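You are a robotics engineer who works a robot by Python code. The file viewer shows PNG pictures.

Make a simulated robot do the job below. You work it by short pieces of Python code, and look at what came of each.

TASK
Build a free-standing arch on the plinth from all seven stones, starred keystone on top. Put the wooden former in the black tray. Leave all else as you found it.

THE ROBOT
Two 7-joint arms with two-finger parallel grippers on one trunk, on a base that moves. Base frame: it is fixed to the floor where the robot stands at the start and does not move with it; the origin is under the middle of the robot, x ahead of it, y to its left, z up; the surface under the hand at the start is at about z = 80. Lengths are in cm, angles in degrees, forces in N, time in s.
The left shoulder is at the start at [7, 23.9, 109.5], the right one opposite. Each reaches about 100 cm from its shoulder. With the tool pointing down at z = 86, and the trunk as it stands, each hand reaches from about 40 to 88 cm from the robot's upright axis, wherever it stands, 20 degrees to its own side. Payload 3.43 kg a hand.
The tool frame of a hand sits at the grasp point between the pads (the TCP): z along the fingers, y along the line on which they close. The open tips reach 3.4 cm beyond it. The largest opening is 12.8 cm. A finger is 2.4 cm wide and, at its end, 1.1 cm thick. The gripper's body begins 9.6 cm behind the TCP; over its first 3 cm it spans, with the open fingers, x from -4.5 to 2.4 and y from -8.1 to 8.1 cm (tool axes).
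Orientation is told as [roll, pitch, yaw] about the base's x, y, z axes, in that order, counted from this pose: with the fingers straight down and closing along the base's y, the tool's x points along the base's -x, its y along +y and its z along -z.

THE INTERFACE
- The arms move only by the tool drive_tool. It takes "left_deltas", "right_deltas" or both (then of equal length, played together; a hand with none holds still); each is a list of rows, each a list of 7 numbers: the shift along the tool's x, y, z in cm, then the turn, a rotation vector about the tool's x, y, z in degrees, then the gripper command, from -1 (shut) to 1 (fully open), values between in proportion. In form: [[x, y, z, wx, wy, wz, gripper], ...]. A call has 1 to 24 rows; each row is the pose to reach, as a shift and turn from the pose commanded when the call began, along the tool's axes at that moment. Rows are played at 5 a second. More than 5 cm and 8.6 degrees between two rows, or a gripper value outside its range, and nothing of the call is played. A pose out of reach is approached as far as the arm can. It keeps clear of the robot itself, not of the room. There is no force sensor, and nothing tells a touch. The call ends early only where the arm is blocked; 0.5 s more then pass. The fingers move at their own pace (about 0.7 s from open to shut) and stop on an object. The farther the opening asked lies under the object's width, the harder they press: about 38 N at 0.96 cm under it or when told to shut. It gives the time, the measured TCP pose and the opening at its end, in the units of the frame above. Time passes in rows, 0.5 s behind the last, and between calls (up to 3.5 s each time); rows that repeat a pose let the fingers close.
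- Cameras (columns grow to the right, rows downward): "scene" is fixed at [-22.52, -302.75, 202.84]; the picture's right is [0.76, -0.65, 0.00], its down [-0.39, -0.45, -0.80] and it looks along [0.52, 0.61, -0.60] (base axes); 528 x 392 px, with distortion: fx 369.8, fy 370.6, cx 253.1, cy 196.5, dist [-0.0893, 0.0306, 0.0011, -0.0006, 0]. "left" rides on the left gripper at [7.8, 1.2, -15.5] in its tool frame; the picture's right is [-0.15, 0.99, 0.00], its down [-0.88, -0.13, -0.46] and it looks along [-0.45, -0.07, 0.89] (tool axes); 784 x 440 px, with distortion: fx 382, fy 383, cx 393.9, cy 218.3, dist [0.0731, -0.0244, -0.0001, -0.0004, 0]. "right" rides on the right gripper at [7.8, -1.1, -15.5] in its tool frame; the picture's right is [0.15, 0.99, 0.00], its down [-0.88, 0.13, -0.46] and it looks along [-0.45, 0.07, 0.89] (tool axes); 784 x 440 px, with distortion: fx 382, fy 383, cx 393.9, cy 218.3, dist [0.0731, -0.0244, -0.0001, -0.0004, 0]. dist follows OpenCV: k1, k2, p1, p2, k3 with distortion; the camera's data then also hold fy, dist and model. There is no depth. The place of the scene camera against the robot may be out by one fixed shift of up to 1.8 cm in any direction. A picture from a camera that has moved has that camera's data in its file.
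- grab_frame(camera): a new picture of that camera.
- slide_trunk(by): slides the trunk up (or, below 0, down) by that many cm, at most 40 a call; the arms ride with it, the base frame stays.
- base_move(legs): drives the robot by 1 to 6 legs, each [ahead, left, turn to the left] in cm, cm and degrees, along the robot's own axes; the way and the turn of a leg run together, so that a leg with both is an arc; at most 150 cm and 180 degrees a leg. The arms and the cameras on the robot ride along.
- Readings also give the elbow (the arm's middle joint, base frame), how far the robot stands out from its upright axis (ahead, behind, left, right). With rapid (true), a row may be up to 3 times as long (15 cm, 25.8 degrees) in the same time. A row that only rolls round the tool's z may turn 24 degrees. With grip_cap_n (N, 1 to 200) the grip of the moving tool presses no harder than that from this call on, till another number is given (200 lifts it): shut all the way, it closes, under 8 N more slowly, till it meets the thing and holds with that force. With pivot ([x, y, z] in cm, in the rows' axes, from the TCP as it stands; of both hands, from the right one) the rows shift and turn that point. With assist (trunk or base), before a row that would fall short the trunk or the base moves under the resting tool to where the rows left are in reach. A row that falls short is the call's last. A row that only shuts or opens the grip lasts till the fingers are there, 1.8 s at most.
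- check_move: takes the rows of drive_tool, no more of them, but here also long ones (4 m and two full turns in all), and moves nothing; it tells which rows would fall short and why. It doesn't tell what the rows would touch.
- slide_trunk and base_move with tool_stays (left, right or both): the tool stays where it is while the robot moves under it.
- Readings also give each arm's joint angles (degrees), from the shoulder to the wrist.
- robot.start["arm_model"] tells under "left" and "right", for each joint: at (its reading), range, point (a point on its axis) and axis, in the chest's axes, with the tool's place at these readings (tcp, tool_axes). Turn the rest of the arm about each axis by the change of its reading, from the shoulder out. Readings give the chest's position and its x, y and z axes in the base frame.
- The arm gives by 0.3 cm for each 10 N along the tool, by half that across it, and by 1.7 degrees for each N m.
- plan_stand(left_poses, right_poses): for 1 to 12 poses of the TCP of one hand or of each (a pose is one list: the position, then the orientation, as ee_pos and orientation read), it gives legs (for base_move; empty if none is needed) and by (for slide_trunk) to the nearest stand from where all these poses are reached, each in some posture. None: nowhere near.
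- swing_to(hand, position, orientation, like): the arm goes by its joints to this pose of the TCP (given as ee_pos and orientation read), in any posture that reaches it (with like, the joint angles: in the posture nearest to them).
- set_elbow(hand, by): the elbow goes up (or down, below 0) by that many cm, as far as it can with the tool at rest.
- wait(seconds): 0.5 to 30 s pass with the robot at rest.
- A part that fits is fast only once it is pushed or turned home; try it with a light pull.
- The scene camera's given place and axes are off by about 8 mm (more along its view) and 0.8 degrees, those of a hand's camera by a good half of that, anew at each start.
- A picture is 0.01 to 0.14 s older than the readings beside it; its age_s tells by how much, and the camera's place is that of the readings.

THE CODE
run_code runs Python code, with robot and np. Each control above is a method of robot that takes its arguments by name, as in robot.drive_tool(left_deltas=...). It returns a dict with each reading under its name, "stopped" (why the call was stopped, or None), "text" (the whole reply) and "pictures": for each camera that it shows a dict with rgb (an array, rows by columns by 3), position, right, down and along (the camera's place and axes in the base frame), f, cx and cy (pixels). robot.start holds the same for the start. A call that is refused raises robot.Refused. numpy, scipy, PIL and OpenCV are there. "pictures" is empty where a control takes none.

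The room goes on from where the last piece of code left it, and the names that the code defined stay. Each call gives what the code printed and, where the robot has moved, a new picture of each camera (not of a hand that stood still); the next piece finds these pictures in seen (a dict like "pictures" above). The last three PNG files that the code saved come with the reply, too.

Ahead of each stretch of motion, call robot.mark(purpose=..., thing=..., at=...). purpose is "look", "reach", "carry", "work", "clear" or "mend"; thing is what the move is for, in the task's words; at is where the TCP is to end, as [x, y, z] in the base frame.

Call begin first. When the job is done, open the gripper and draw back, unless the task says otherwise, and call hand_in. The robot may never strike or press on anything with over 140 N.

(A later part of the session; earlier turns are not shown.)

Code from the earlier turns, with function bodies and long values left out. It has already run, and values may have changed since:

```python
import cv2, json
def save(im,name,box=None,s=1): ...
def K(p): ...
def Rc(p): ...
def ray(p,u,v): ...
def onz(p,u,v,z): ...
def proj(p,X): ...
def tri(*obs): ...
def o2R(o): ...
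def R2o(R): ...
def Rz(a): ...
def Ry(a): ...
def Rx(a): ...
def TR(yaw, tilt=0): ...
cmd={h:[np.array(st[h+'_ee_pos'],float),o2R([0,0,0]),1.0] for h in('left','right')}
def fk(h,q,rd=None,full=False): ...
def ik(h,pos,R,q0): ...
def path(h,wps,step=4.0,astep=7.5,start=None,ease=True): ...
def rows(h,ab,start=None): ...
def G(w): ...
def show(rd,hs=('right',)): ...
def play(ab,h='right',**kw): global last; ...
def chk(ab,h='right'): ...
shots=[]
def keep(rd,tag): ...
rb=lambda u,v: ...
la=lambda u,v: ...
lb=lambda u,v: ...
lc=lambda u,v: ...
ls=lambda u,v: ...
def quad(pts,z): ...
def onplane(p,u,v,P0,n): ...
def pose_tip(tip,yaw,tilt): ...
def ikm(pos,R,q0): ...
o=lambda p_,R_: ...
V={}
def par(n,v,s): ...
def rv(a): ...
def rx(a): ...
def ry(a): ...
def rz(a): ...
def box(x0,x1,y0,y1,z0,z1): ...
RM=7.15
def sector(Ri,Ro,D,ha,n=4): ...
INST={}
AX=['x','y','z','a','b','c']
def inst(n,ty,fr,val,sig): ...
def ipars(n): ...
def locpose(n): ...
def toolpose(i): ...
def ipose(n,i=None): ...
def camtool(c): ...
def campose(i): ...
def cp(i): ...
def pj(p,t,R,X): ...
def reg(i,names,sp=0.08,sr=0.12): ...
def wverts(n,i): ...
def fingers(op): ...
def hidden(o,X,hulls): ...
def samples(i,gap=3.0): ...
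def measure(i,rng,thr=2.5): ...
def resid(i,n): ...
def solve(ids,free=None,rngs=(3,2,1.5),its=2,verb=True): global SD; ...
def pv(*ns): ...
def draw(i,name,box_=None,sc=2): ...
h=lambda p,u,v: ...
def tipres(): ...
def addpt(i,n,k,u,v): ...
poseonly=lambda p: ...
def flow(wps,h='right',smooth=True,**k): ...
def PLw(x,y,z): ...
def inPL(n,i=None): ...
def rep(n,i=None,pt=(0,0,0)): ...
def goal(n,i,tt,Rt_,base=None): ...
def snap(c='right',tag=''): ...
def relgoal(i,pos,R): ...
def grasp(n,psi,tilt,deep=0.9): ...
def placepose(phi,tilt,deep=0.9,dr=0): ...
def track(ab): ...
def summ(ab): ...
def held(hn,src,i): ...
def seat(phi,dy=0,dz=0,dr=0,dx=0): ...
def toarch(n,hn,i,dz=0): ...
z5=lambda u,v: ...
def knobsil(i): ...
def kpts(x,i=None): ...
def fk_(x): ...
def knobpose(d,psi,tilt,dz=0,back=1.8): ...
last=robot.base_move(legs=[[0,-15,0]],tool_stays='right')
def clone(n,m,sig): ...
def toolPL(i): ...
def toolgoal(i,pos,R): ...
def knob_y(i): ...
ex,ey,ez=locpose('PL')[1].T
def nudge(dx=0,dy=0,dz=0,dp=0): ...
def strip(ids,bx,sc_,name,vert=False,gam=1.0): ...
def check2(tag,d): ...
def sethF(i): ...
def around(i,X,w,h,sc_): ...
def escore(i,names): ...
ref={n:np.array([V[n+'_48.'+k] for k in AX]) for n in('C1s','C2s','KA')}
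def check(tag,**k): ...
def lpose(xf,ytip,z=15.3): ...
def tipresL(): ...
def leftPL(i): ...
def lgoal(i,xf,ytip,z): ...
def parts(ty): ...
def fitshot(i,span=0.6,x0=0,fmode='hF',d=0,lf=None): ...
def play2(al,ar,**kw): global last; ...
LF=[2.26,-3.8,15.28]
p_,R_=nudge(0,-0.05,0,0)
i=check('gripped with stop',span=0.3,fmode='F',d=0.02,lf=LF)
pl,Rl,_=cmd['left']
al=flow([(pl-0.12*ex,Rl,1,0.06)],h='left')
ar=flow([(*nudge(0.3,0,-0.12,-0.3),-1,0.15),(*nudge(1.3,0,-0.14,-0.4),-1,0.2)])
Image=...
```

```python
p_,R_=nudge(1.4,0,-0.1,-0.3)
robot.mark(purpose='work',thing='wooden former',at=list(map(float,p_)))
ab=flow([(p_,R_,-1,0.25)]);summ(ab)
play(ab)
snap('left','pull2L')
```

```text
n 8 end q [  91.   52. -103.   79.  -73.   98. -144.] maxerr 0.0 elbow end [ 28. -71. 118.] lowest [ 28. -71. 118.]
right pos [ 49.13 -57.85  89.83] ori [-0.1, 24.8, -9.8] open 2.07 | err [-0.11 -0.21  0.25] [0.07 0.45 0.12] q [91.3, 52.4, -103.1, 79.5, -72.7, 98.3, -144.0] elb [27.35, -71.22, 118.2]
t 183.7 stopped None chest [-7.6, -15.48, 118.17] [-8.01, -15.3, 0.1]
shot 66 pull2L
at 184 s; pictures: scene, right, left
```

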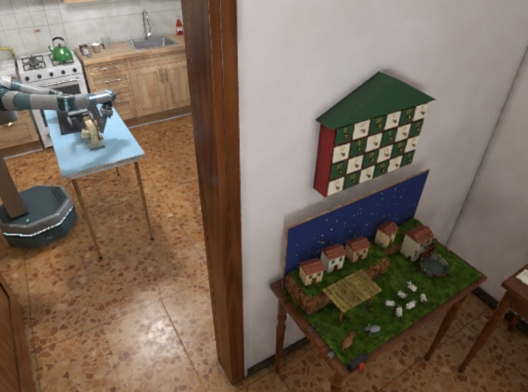

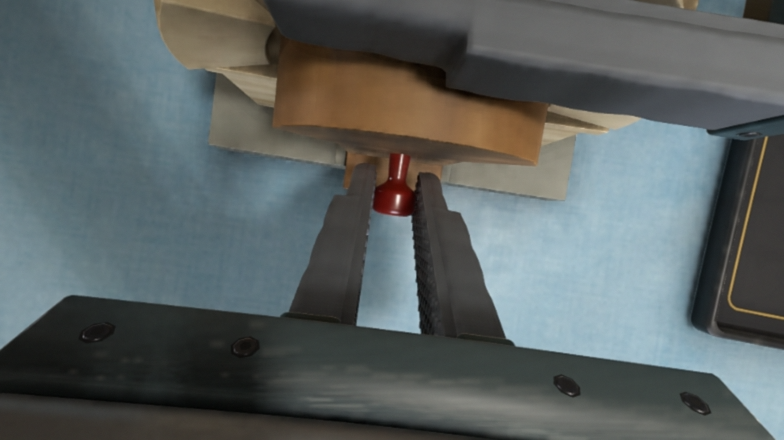

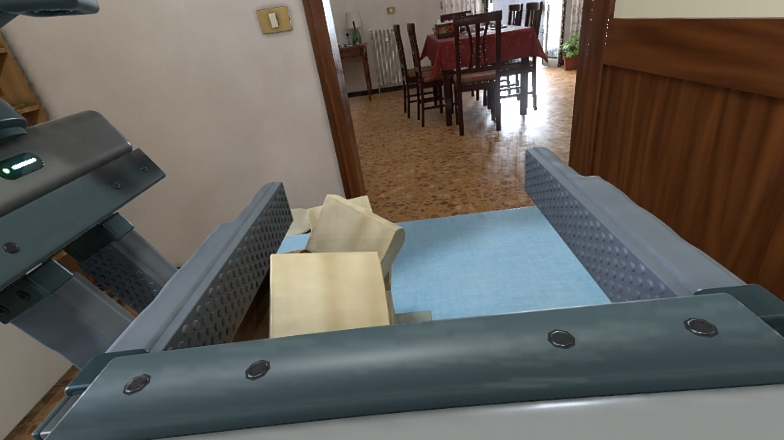

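```python
for cam in ['left','right','scene']:
    r=robot.grab_frame(camera=cam)
    im=Image.fromarray(r['pictures'][cam]['rgb'])
    if cam=='left': im=im.crop((200,140,520,360)).resize((1280,880),Image.LANCZOS)
    if cam=='right': im=im.crop((120,0,720,260)).resize((1500,650),Image.LANCZOS)
    if cam=='scene': im=im.crop((40,80,160,190)).resize((1080,990),Image.LANCZOS)
    im.save(f'now_{cam}.png')
print(INST.keys()); print(ref)
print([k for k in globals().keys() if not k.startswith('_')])
```

```text
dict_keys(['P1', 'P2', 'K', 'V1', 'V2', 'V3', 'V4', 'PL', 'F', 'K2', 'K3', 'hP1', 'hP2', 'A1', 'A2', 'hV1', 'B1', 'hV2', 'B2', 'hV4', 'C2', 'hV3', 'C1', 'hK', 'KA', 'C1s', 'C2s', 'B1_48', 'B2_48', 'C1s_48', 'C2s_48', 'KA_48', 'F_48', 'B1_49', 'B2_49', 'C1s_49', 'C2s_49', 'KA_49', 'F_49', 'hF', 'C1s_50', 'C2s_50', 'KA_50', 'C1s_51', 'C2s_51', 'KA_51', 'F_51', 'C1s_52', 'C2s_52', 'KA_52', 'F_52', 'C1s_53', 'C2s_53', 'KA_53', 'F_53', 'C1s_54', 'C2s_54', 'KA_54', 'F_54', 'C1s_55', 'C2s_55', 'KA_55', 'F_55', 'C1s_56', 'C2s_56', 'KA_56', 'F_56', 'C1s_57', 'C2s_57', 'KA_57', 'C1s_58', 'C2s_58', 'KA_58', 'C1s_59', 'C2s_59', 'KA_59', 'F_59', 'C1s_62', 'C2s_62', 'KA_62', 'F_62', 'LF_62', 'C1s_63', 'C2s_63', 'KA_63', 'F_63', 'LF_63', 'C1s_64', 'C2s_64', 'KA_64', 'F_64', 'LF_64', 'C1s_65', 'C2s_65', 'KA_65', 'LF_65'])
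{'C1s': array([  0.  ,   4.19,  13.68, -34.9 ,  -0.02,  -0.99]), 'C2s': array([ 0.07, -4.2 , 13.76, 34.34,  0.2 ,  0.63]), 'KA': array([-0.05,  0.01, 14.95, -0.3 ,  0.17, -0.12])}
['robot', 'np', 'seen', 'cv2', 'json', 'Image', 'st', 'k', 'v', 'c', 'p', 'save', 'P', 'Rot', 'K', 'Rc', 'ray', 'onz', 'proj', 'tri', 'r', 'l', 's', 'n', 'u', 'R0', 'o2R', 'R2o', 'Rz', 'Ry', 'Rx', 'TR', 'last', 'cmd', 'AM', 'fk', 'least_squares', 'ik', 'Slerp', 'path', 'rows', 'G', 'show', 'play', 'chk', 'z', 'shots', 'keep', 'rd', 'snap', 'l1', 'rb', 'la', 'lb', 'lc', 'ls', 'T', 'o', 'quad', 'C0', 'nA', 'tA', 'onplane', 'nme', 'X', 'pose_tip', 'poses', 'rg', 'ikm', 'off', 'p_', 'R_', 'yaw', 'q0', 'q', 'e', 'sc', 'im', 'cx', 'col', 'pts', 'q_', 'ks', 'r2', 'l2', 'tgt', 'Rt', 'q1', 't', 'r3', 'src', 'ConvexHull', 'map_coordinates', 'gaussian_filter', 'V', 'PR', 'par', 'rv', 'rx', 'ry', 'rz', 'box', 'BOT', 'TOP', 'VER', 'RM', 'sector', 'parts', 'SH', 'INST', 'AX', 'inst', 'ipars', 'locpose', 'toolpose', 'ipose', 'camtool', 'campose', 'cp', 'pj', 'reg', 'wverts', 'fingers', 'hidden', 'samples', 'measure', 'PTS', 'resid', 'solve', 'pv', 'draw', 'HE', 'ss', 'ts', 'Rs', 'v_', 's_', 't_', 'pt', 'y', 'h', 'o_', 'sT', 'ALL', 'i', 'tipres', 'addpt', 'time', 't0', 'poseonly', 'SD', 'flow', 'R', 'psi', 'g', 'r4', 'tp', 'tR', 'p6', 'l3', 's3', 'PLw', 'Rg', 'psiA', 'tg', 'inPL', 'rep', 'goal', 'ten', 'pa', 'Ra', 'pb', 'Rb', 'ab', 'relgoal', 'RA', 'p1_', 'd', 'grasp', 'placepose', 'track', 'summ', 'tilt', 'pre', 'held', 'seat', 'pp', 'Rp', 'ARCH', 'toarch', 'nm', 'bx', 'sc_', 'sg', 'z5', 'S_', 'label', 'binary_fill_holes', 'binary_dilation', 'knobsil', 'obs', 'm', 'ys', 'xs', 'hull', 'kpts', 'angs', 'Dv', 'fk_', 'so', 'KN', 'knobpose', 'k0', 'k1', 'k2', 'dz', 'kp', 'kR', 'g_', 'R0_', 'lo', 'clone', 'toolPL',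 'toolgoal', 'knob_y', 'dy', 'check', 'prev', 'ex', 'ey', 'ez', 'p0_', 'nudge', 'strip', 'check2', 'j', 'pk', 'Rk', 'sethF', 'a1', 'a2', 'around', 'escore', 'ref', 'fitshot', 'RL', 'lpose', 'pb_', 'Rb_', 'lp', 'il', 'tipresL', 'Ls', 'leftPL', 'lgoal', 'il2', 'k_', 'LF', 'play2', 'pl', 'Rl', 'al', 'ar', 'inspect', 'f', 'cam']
at 185 s; pictures: now_left.png, now_right.png, now_scene.png
```

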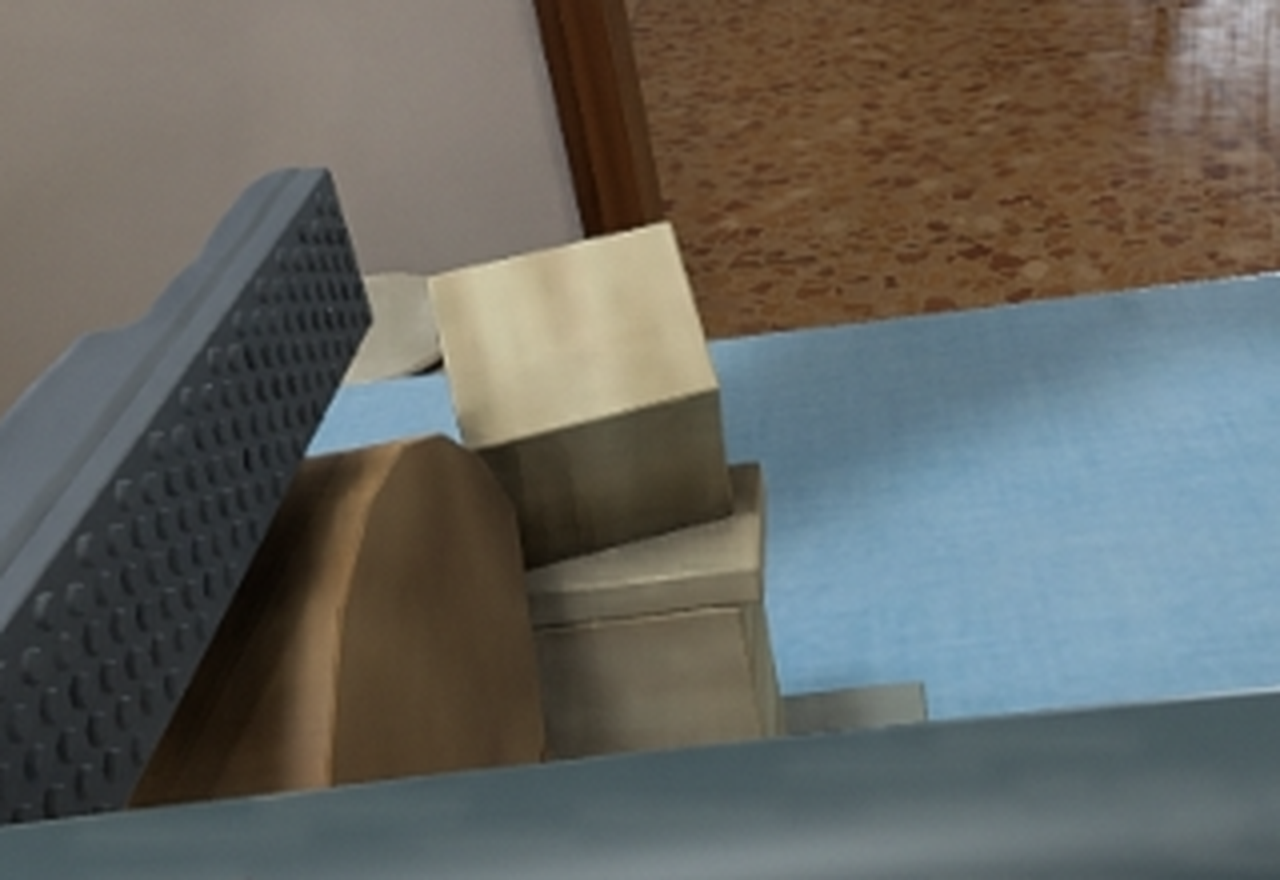

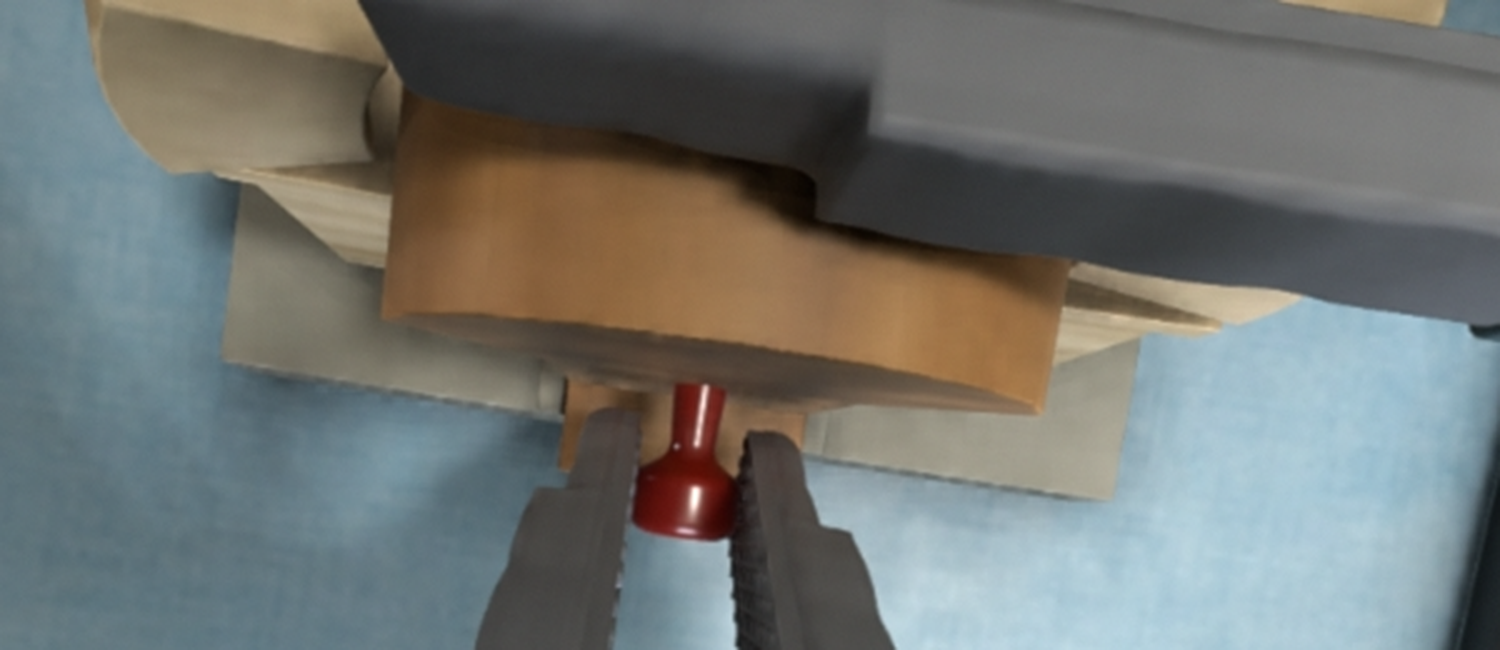

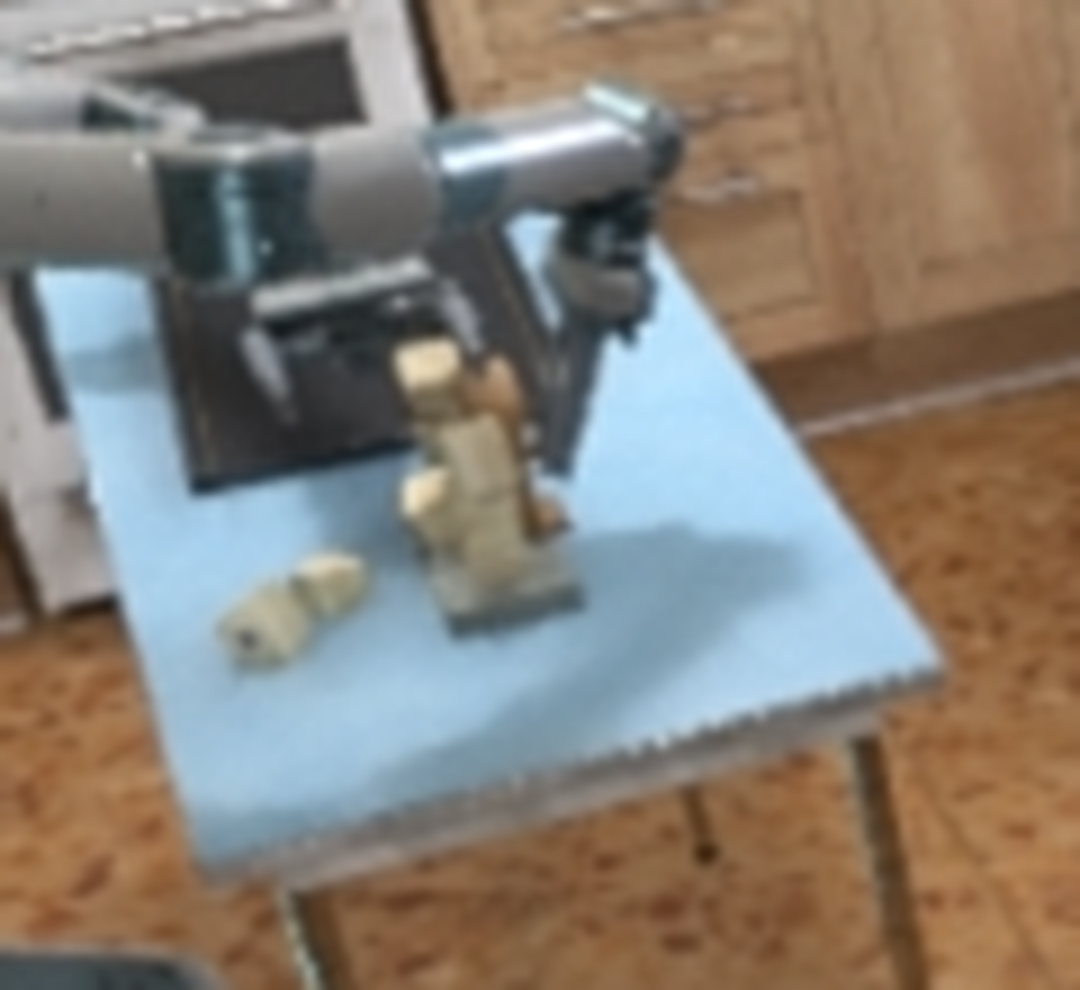

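```python
def grid(ims,nc):
    h=max(i.shape[0] for i in ims);w=max(i.shape[1] for i in ims);nr=(len(ims)+nc-1)//nc
    o=np.zeros((nr*h,nc*w,3),np.uint8)
    for k,i in enumerate(ims): o[(k//nc)*h:(k//nc)*h+i.shape[0],(k%nc)*w:(k%nc)*w+i.shape[1]]=i
    return o
Image.fromarray(grid([shots[i]['p']['rgb'] for i in (3,9,17,23)],2)).save('g1.png')
Image.fromarray(grid([shots[i]['p']['rgb'] for i in (38,41,43,44)],2)).save('g2.png')
Image.fromarray(grid([shots[i]['p']['rgb'] for i in (45,48,60,61)],2)).save('g3.png')
```

```text
at 185 s; pictures: g1.png, g2.png, g3.png
```

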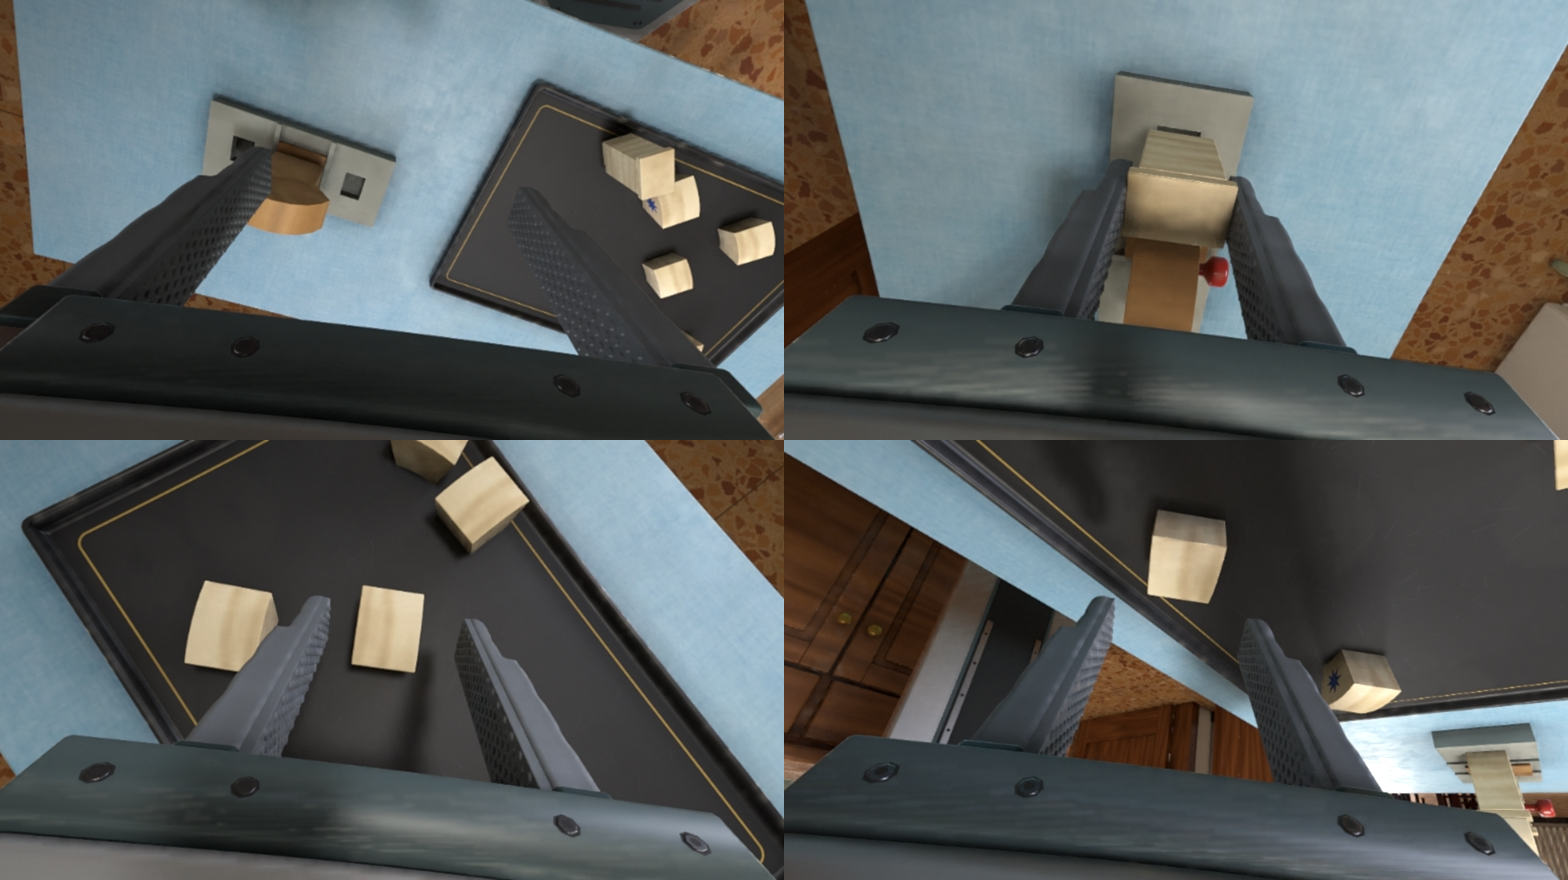

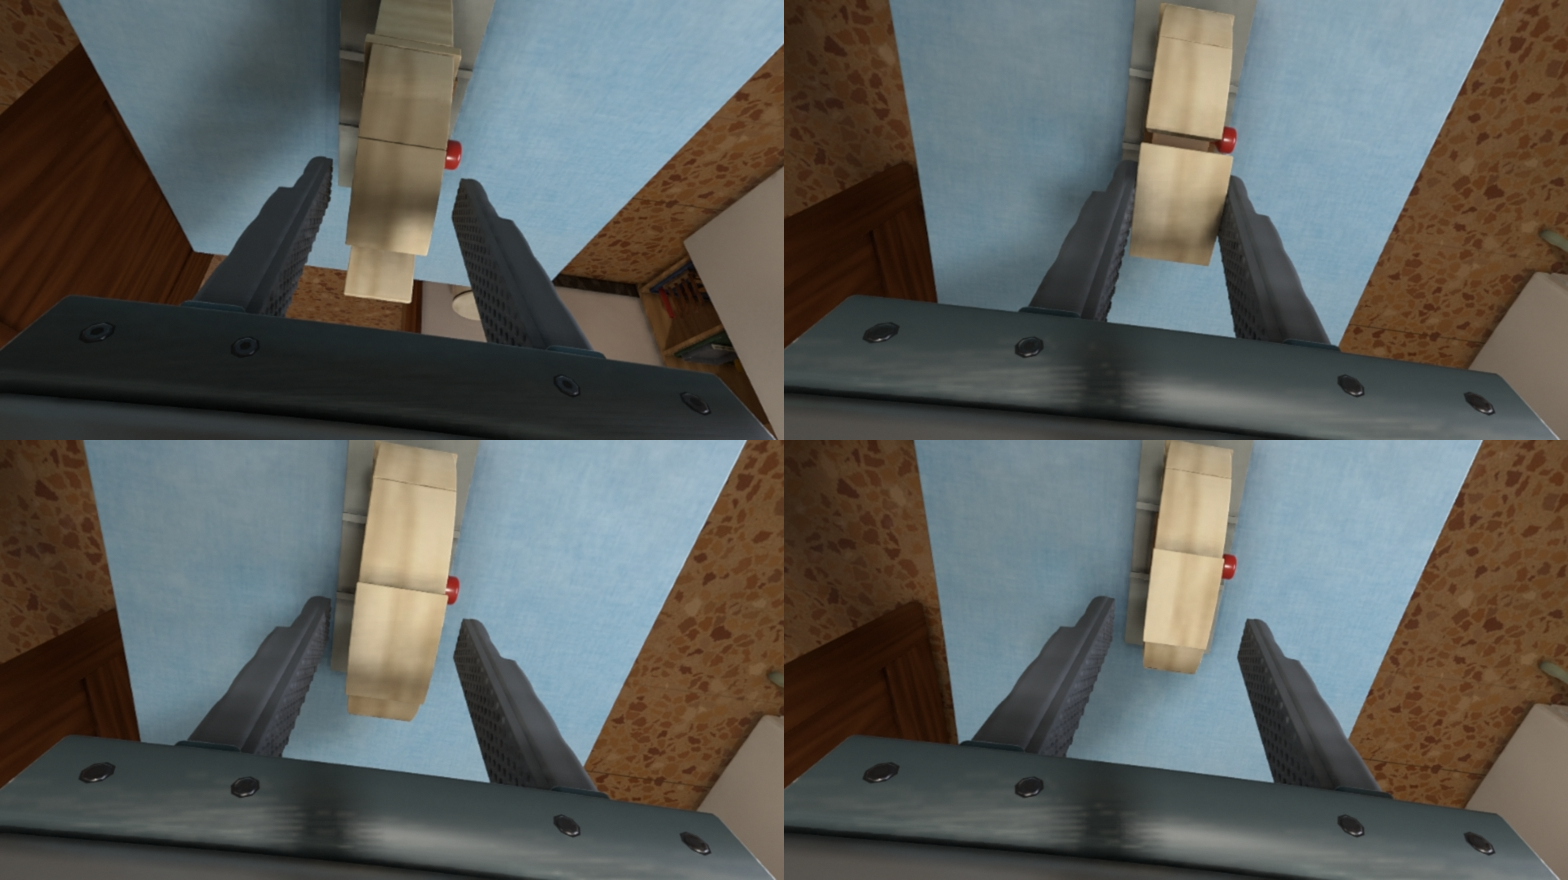

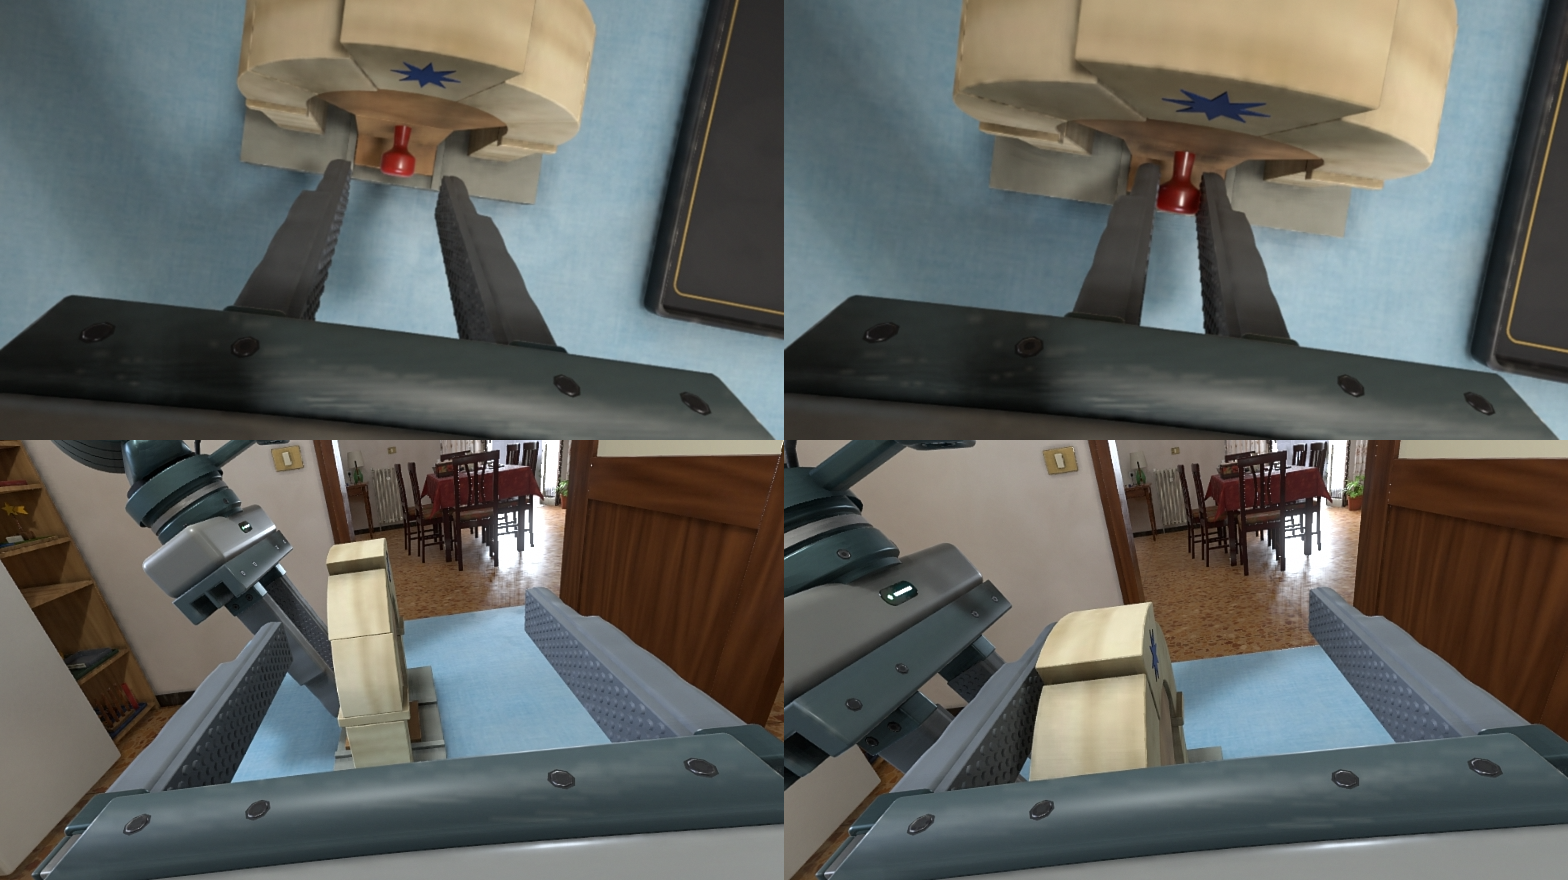

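```python
np.set_printoptions(precision=2,suppress=True,linewidth=160)
for n in ['PL','F','A1','A2','B1','B2','C1','C2','C1s','C2s','KA','B1_48','B2_48','C1s_48','C2s_48','KA_48','F_48','B1_49','B2_49','F_49','hV1','hV2','hV3','hV4','hK','hF']:
    print(n,INST[n],np.array([V[n+'.'+k] for k in AX]))
print('ideal B',seat(72)[0],'C',seat(36)[0],'K',seat(0)[0],RM)
for i,n in((21,'hV1'),(26,'hV2'),(32,'hV4'),(37,'hV3'),(41,'hK'),(42,'hK')): print(i,end=' ');rep(n,i)
def zoom(i,b,s,norm=True):
    im=shots[i]['p']['rgb'][b[1]:b[3],b[0]:b[2]];im=cv2.resize(im,None,fx=s,fy=s,interpolation=cv2.INTER_CUBIC).astype(float)
    if norm: lo,hi=np.percentile(im,[1,99.5]);im=(im-lo)/(hi-lo)*255
    return np.clip(im,0,255).astype(np.uint8)
Image.fromarray(zoom(45,(230,0,610,210),4)).save('g1.png')
Image.fromarray(zoom(48,(160,0,680,240),3)).save('g2.png')
Image.fromarray(grid([zoom(60,(300,85,460,335),4),zoom(61,(230,150,450,350),4)],2)).save('g3.png')
```

```text
PL {'ty': 'plinth', 'fr': 'world'} [ 41.8  -56.62  82.37   0.     0.   -10.12]
F {'ty': 'former', 'fr': 'plinth'} [-0.01  0.    0.    0.    0.   -0.18]
A1 {'ty': 'pier', 'fr': 'plinth'} [-0.05  7.14  7.99  0.    0.    0.65]
A2 {'ty': 'pier', 'fr': 'plinth'} [ 0.02 -7.15  7.95  0.    0.   -0.05]
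B1 {'ty': 'vous', 'fr': 'plinth'} [ -0.07   6.79  10.19 -71.87  -0.01   0.15]
B2 {'ty': 'vous', 'fr': 'plinth'} [ 0.05 -6.74 10.2  71.97 -0.01 -0.25]
C1 {'ty': 'vous', 'fr': 'plinth'} [ -0.07   4.1   13.75 -35.98   0.07  -0.01]
C2 {'ty': 'vous', 'fr': 'plinth'} [ 0.01 -4.17 13.79 36.65  0.27 -0.14]
C1s {'ty': 'vous', 'fr': 'plinth'} [ -0.07   4.16  13.62 -35.51   0.2   -0.48]
C2s {'ty': 'vous', 'fr': 'plinth'} [ 0.01 -4.19 13.64 34.95  0.03  0.3 ]
KA {'ty': 'key', 'fr': 'plinth'} [-0.1   0.04 14.93  0.05  0.08 -0.23]
B1_48 {'ty': 'vous', 'fr': 'plinth'} [ -0.04   6.79  10.18 -71.89   0.17  -0.18]
B2_48 {'ty': 'vous', 'fr': 'plinth'} [ 0.08 -6.78 10.27 72.49 -0.08  0.06]
C1s_48 {'ty': 'vous', 'fr': 'plinth'} [  0.     4.19  13.68 -34.9   -0.02  -0.99]
C2s_48 {'ty': 'vous', 'fr': 'plinth'} [ 0.07 -4.2  13.76 34.34  0.2   0.63]
KA_48 {'ty': 'key', 'fr': 'plinth'} [-0.05  0.01 14.95 -0.3   0.17 -0.12]
F_48 {'ty': 'former', 'fr': 'plinth'} [-0.03 -0.   -0.06 -0.02  0.24 -0.54]
B1_49 {'ty': 'vous', 'fr': 'plinth'} [ -0.05   6.81  10.2  -72.01   0.17  -0.01]
B2_49 {'ty': 'vous', 'fr': 'plinth'} [ 0.17 -6.82 10.27 72.54  1.43 -2.04]
F_49 {'ty': 'former', 'fr': 'plinth'} [ 0.85  0.08 -0.08 -0.09 -0.16 -0.33]
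hV1 {'ty': 'vous', 'fr': 'tool'} [ -0.     0.03  -2.49 -35.9    0.06   0.16]
hV2 {'ty': 'vous', 'fr': 'tool'} [-0.01  0.02 -2.65 36.2   0.26 -0.11]
hV3 {'ty': 'vous', 'fr': 'tool'} [-0.    0.13 -2.59 -9.85  0.    0.1 ]
hV4 {'ty': 'vous', 'fr': 'tool'} [ 0.   -0.11 -3.03  0.05 -0.02 -0.15]
hK {'ty': 'key', 'fr': 'tool'} [-0.02 -0.08 -3.25  0.1   0.05  0.03]
hF {'ty': 'former', 'fr': 'tool'} [ -0.01   1.37  -8.66   0.27 -25.   -90.25]
ideal B [0, np.float64(6.800054091510348), np.float64(10.157632347216083)] C [0, np.float64(4.202664553891183), np.float64(13.732632347216082)] K [0, np.float64(0.0), np.float64(15.09816083743521)] 7.15
21 hV1 in plinth [-0.06  6.67 10.18] rpy [-72.18   0.3    0.13]
26 hV2 in plinth [ 0.07 -6.74 10.2 ] rpy [72.75  0.09 -0.3 ]
32 hV4 in plinth [ 0.01 -4.15 13.74] rpy [35.86  0.09  0.02]
37 hV3 in plinth [-0.08  4.05 13.76] rpy [-35.53   0.11  -0.2 ]
41 hK in plinth [ 0.01  0.03 18.34] rpy [0.11 0.02 0.24]
42 hK in plinth [-0.13 -0.03 15.34] rpy [-0.02  0.08 -0.19]
at 185 s; pictures: g1.png, g2.png, g3.png
```

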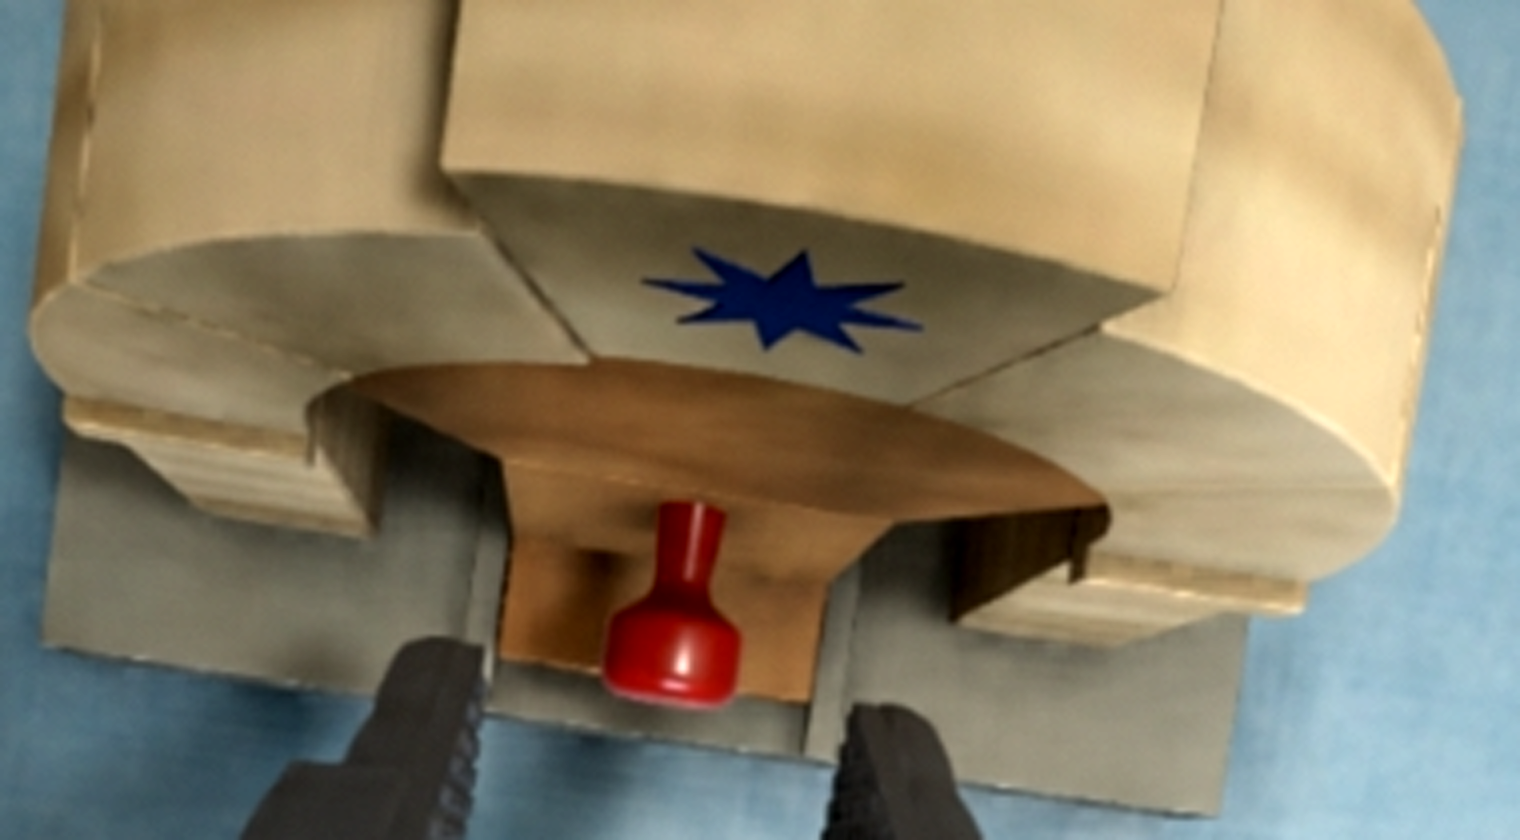

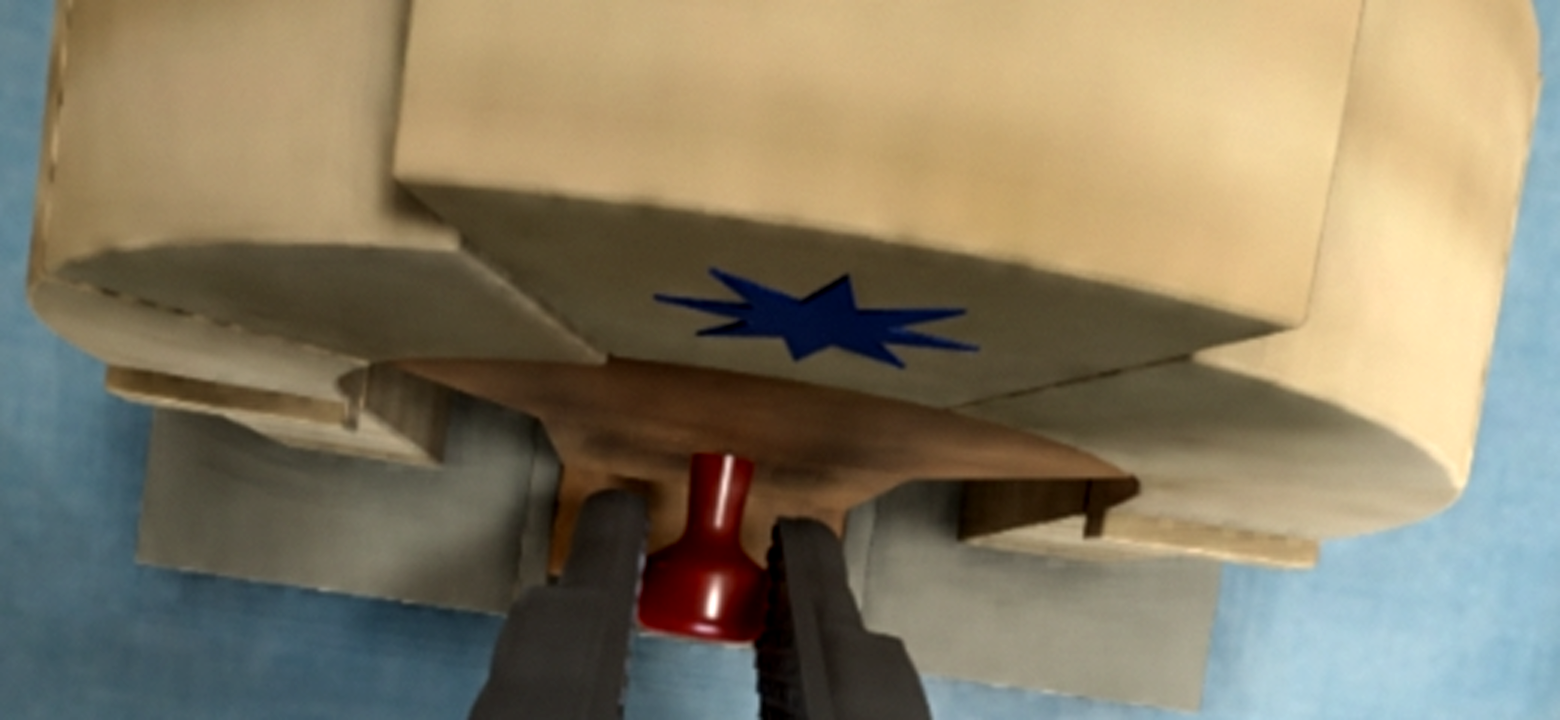

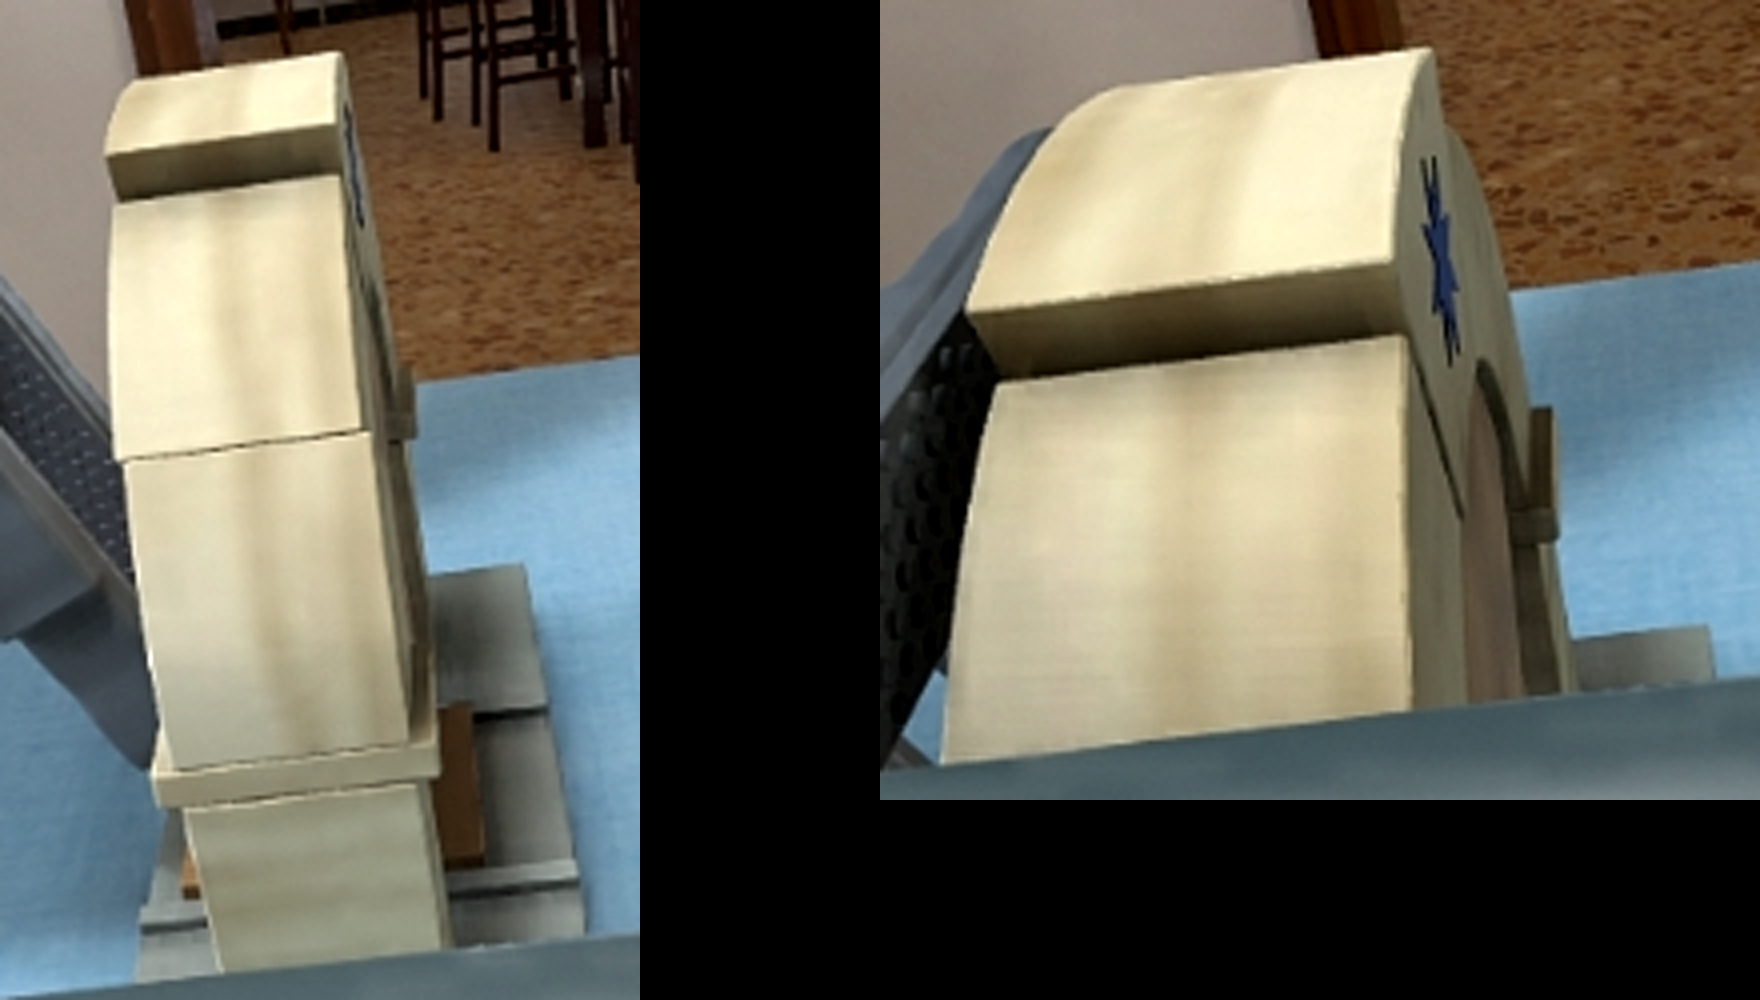

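```python
for i in range(48,66):
    o=[i,shots[i]['tag'],'open',shots[i]['open'],'pos',shots[i]['pos'],'cmd',shots[i]['cmd'][0]]
    print(*o)
    for n in ['F','C1s','KA','C2s']:
        m='%s_%d'%(n,i)
        if m in INST: print('    ',m,np.array([V[m+'.'+k] for k in AX]))
def lab(im,t):
    im=im.copy();cv2.putText(im,str(t),(10,30),cv2.FONT_HERSHEY_SIMPLEX,1,(255,0,0),2);return im
Image.fromarray(grid([lab(zoom(i,(150,0,680,240),1.7),i) for i in (48,49,50,51,52,53)],2)).save('g1.png')
Image.fromarray(grid([lab(zoom(i,(150,0,680,240),1.7),i) for i in (54,55,56,57,58,59)],2)).save('g2.png')
Image.fromarray(grid([lab(zoom(i,(150,0,680,240),1.7),i) for i in (62,63,64,65)],2)).save('g3.png')
```

```text
48 knob gripped open 2.08 pos [ 46.59 -57.52  89.77] cmd [ 46.58 -57.39  89.66]
     F_48 [-0.03 -0.   -0.06 -0.02  0.24 -0.54]
     C1s_48 [  0.     4.19  13.68 -34.9   -0.02  -0.99]
     KA_48 [-0.05  0.01 14.95 -0.3   0.17 -0.12]
     C2s_48 [ 0.07 -4.2  13.76 34.34  0.2   0.63]
49 pull 0.7 open 2.08 pos [ 46.92 -57.54  89.96] cmd [ 47.27 -57.52  89.63]
     F_49 [ 0.85  0.08 -0.08 -0.09 -0.16 -0.33]
     C1s_49 [  0.27   4.2   13.7  -34.53   0.13  -0.73]
     KA_49 [ 0.24 -0.01 15.02 -0.32  0.25 -0.18]
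     C2s_49 [ 0.31 -4.21 13.84 34.09  0.39  0.33]
50 lowered open 2.08 pos [ 47.04 -57.6   89.7 ] cmd [ 47.31 -57.5   89.48]
     C1s_50 [  0.34   4.19  13.66 -34.54  -0.07  -0.43]
     KA_50 [ 0.36 -0.03 14.99 -0.22  0.11 -0.09]
     C2s_50 [ 0.44 -4.21 13.87 34.23  0.38  0.28]
51 settled open 2.67 pos [ 47.3  -57.53  89.46] cmd [ 47.31 -57.5   89.48]
     F_51 [ 0.43 -0.02  0.    0.    0.   -0.16]
     C1s_51 [  0.35   4.21  13.65 -34.88   0.03  -0.3 ]
     KA_51 [ 0.35 -0.05 15.   -0.25  0.03 -0.05]
     C2s_51 [ 0.44 -4.22 13.89 34.45  0.33  0.29]
52 light grip open 2.18 pos [ 47.26 -57.75  89.58] cmd [ 47.3  -57.55  89.48]
     F_52 [ 0.42 -0.02  0.    0.    0.   -0.59]
     C1s_52 [  0.37   4.23  13.64 -35.26   0.23  -0.66]
     KA_52 [ 0.34 -0.06 14.99 -0.49  0.05 -0.29]
     C2s_52 [ 0.44 -4.22 13.9  34.68  0.35  0.12]
53 light pull open 2.18 pos [ 47.31 -57.76  89.55] cmd [ 47.59 -57.6   89.46]
     F_53 [ 0.66  0.1   0.    0.    0.   -0.52]
     C1s_53 [  0.37   4.24  13.64 -35.38   0.23  -0.65]
     KA_53 [ 0.34 -0.06 15.   -0.66  0.07 -0.23]
     C2s_53 [ 0.44 -4.22 13.9  34.82  0.41  0.24]
54 light pull 2 open 2.19 pos [ 47.79 -57.9   89.45] cmd [ 47.99 -57.64  89.45]
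     F_54 [ 0.46 -0.01  0.    0.    0.   -0.91]
     C1s_54 [  0.42   4.25  13.62 -35.71   0.49  -0.98]
     KA_54 [ 0.37 -0.04 14.98 -0.8   0.12 -0.46]
     C2s_54 [ 0.49 -4.22 13.91 34.99  0.32  0.38]
55 recentred open 2.67 pos [ 46.85 -57.74  89.72] cmd [ 47.06 -57.48  89.66]
     F_55 [ 0.45 -0.04  0.    0.    0.   -0.87]
     C1s_55 [  0.4    4.25  13.63 -35.66   0.42  -0.58]
     KA_55 [ 0.37 -0.05 14.99 -0.7   0.03 -0.5 ]
     C2s_55 [ 0.46 -4.19 13.96 34.84  0.29  0.06]
56 regripped open 2.07 pos [ 47.   -57.73  89.68] cmd [ 47.08 -57.37  89.66]
     F_56 [ 0.45 -0.01  0.    0.    0.   -0.47]
     C1s_56 [  0.4    4.23  13.66 -35.59   0.36  -0.4 ]
     KA_56 [ 0.37 -0.05 14.98 -0.79  0.04 -0.31]
     C2s_56 [ 0.47 -4.19 13.96 34.86  0.44  0.03]
57 ridden back open 2.07 pos [ 46.48 -57.47  89.79] cmd [ 46.54 -57.25  89.81]
     C1s_57 [ -0.06   4.17  13.69 -34.59  -0.3   -0.81]
     KA_57 [-0.12 -0.01 14.97 -0.7  -0.25 -0.2 ]
     C2s_57 [-0.01 -4.24 13.8  34.69 -0.7   0.83]
58 flat pull open 2.07 pos [ 46.9  -57.62  89.78] cmd [ 47.27 -57.38  89.49]
     C1s_58 [  0.34   4.2   13.66 -34.73   0.04  -0.57]
     KA_58 [ 0.32 -0.01 14.97 -0.51  0.22 -0.11]
     C2s_58 [ 0.37 -4.19 13.7  34.74  0.39  0.06]
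59 back, open open 3.59 pos [ 46.44 -57.53  89.66] cmd [ 46.49 -57.24  89.76]
     F_59 [ 0.04  0.01  0.    0.    0.   -0.24]
     C1s_59 [  0.06   4.22  13.64 -34.92  -0.22  -0.46]
     KA_59 [-0.04  0.   14.95 -0.4  -0.02 -0.02]
     C2s_59 [ 0.05 -4.17 13.75 34.53  0.31  0.06]
60 left at arch open 12.8 pos [ 41.22 -41.93  97.48] cmd [ 40.98 -41.84  97.67]
61 left across open 12.8 pos [ 38.02 -55.9   97.93] cmd [ 37.81 -55.91  98.04]
62 left across open 3.59 pos [ 46.38 -57.54  89.65] cmd [ 46.49 -57.24  89.76]
     F_62 [ 0.01 -0.    0.    0.    0.    0.18]
     C1s_62 [  0.05   4.17  13.66 -34.07  -0.3   -0.59]
     KA_62 [-0.06  0.05 14.95 -0.42  0.37 -0.15]
     C2s_62 [ 0.09 -4.24 13.8  34.72 -0.03  0.16]
63 stop set open 2.72 pos [ 46.59 -57.42  89.77] cmd [ 46.61 -57.12  89.81]
     F_63 [-0.05  0.    0.    0.    0.   -0.06]
     C1s_63 [  0.03   4.19  13.65 -34.82  -0.28   0.88]
     KA_63 [-0.06  0.02 14.96 -0.39  0.35 -0.11]
     C2s_63 [ 0.1  -4.23 13.82 34.59 -0.37  0.21]
64 gripped with stop open 2.07 pos [ 46.57 -57.44  89.77] cmd [ 46.6  -57.17  89.81]
     F_64 [ 0.02  0.    0.    0.    0.   -0.1 ]
     C1s_64 [  0.03   4.2   13.66 -34.78  -0.3   -0.24]
     KA_64 [-0.06  0.01 14.95 -0.27  0.34  0.07]
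     C2s_64 [ 0.09 -4.23 13.81 34.59 -0.22  0.17]
65 pull with stop open 2.07 pos [ 47.76 -57.69  89.78] cmd [ 47.87 -57.4   89.67]
     C1s_65 [  0.73   4.19  13.68 -34.92  -0.05  -0.53]
     KA_65 [-0.07  0.01 14.99 -0.24  0.39  0.24]
     C2s_65 [-0.01 -4.21 13.78 34.25  0.39  1.74]
at 185 s; pictures: g1.png, g2.png, g3.png
```

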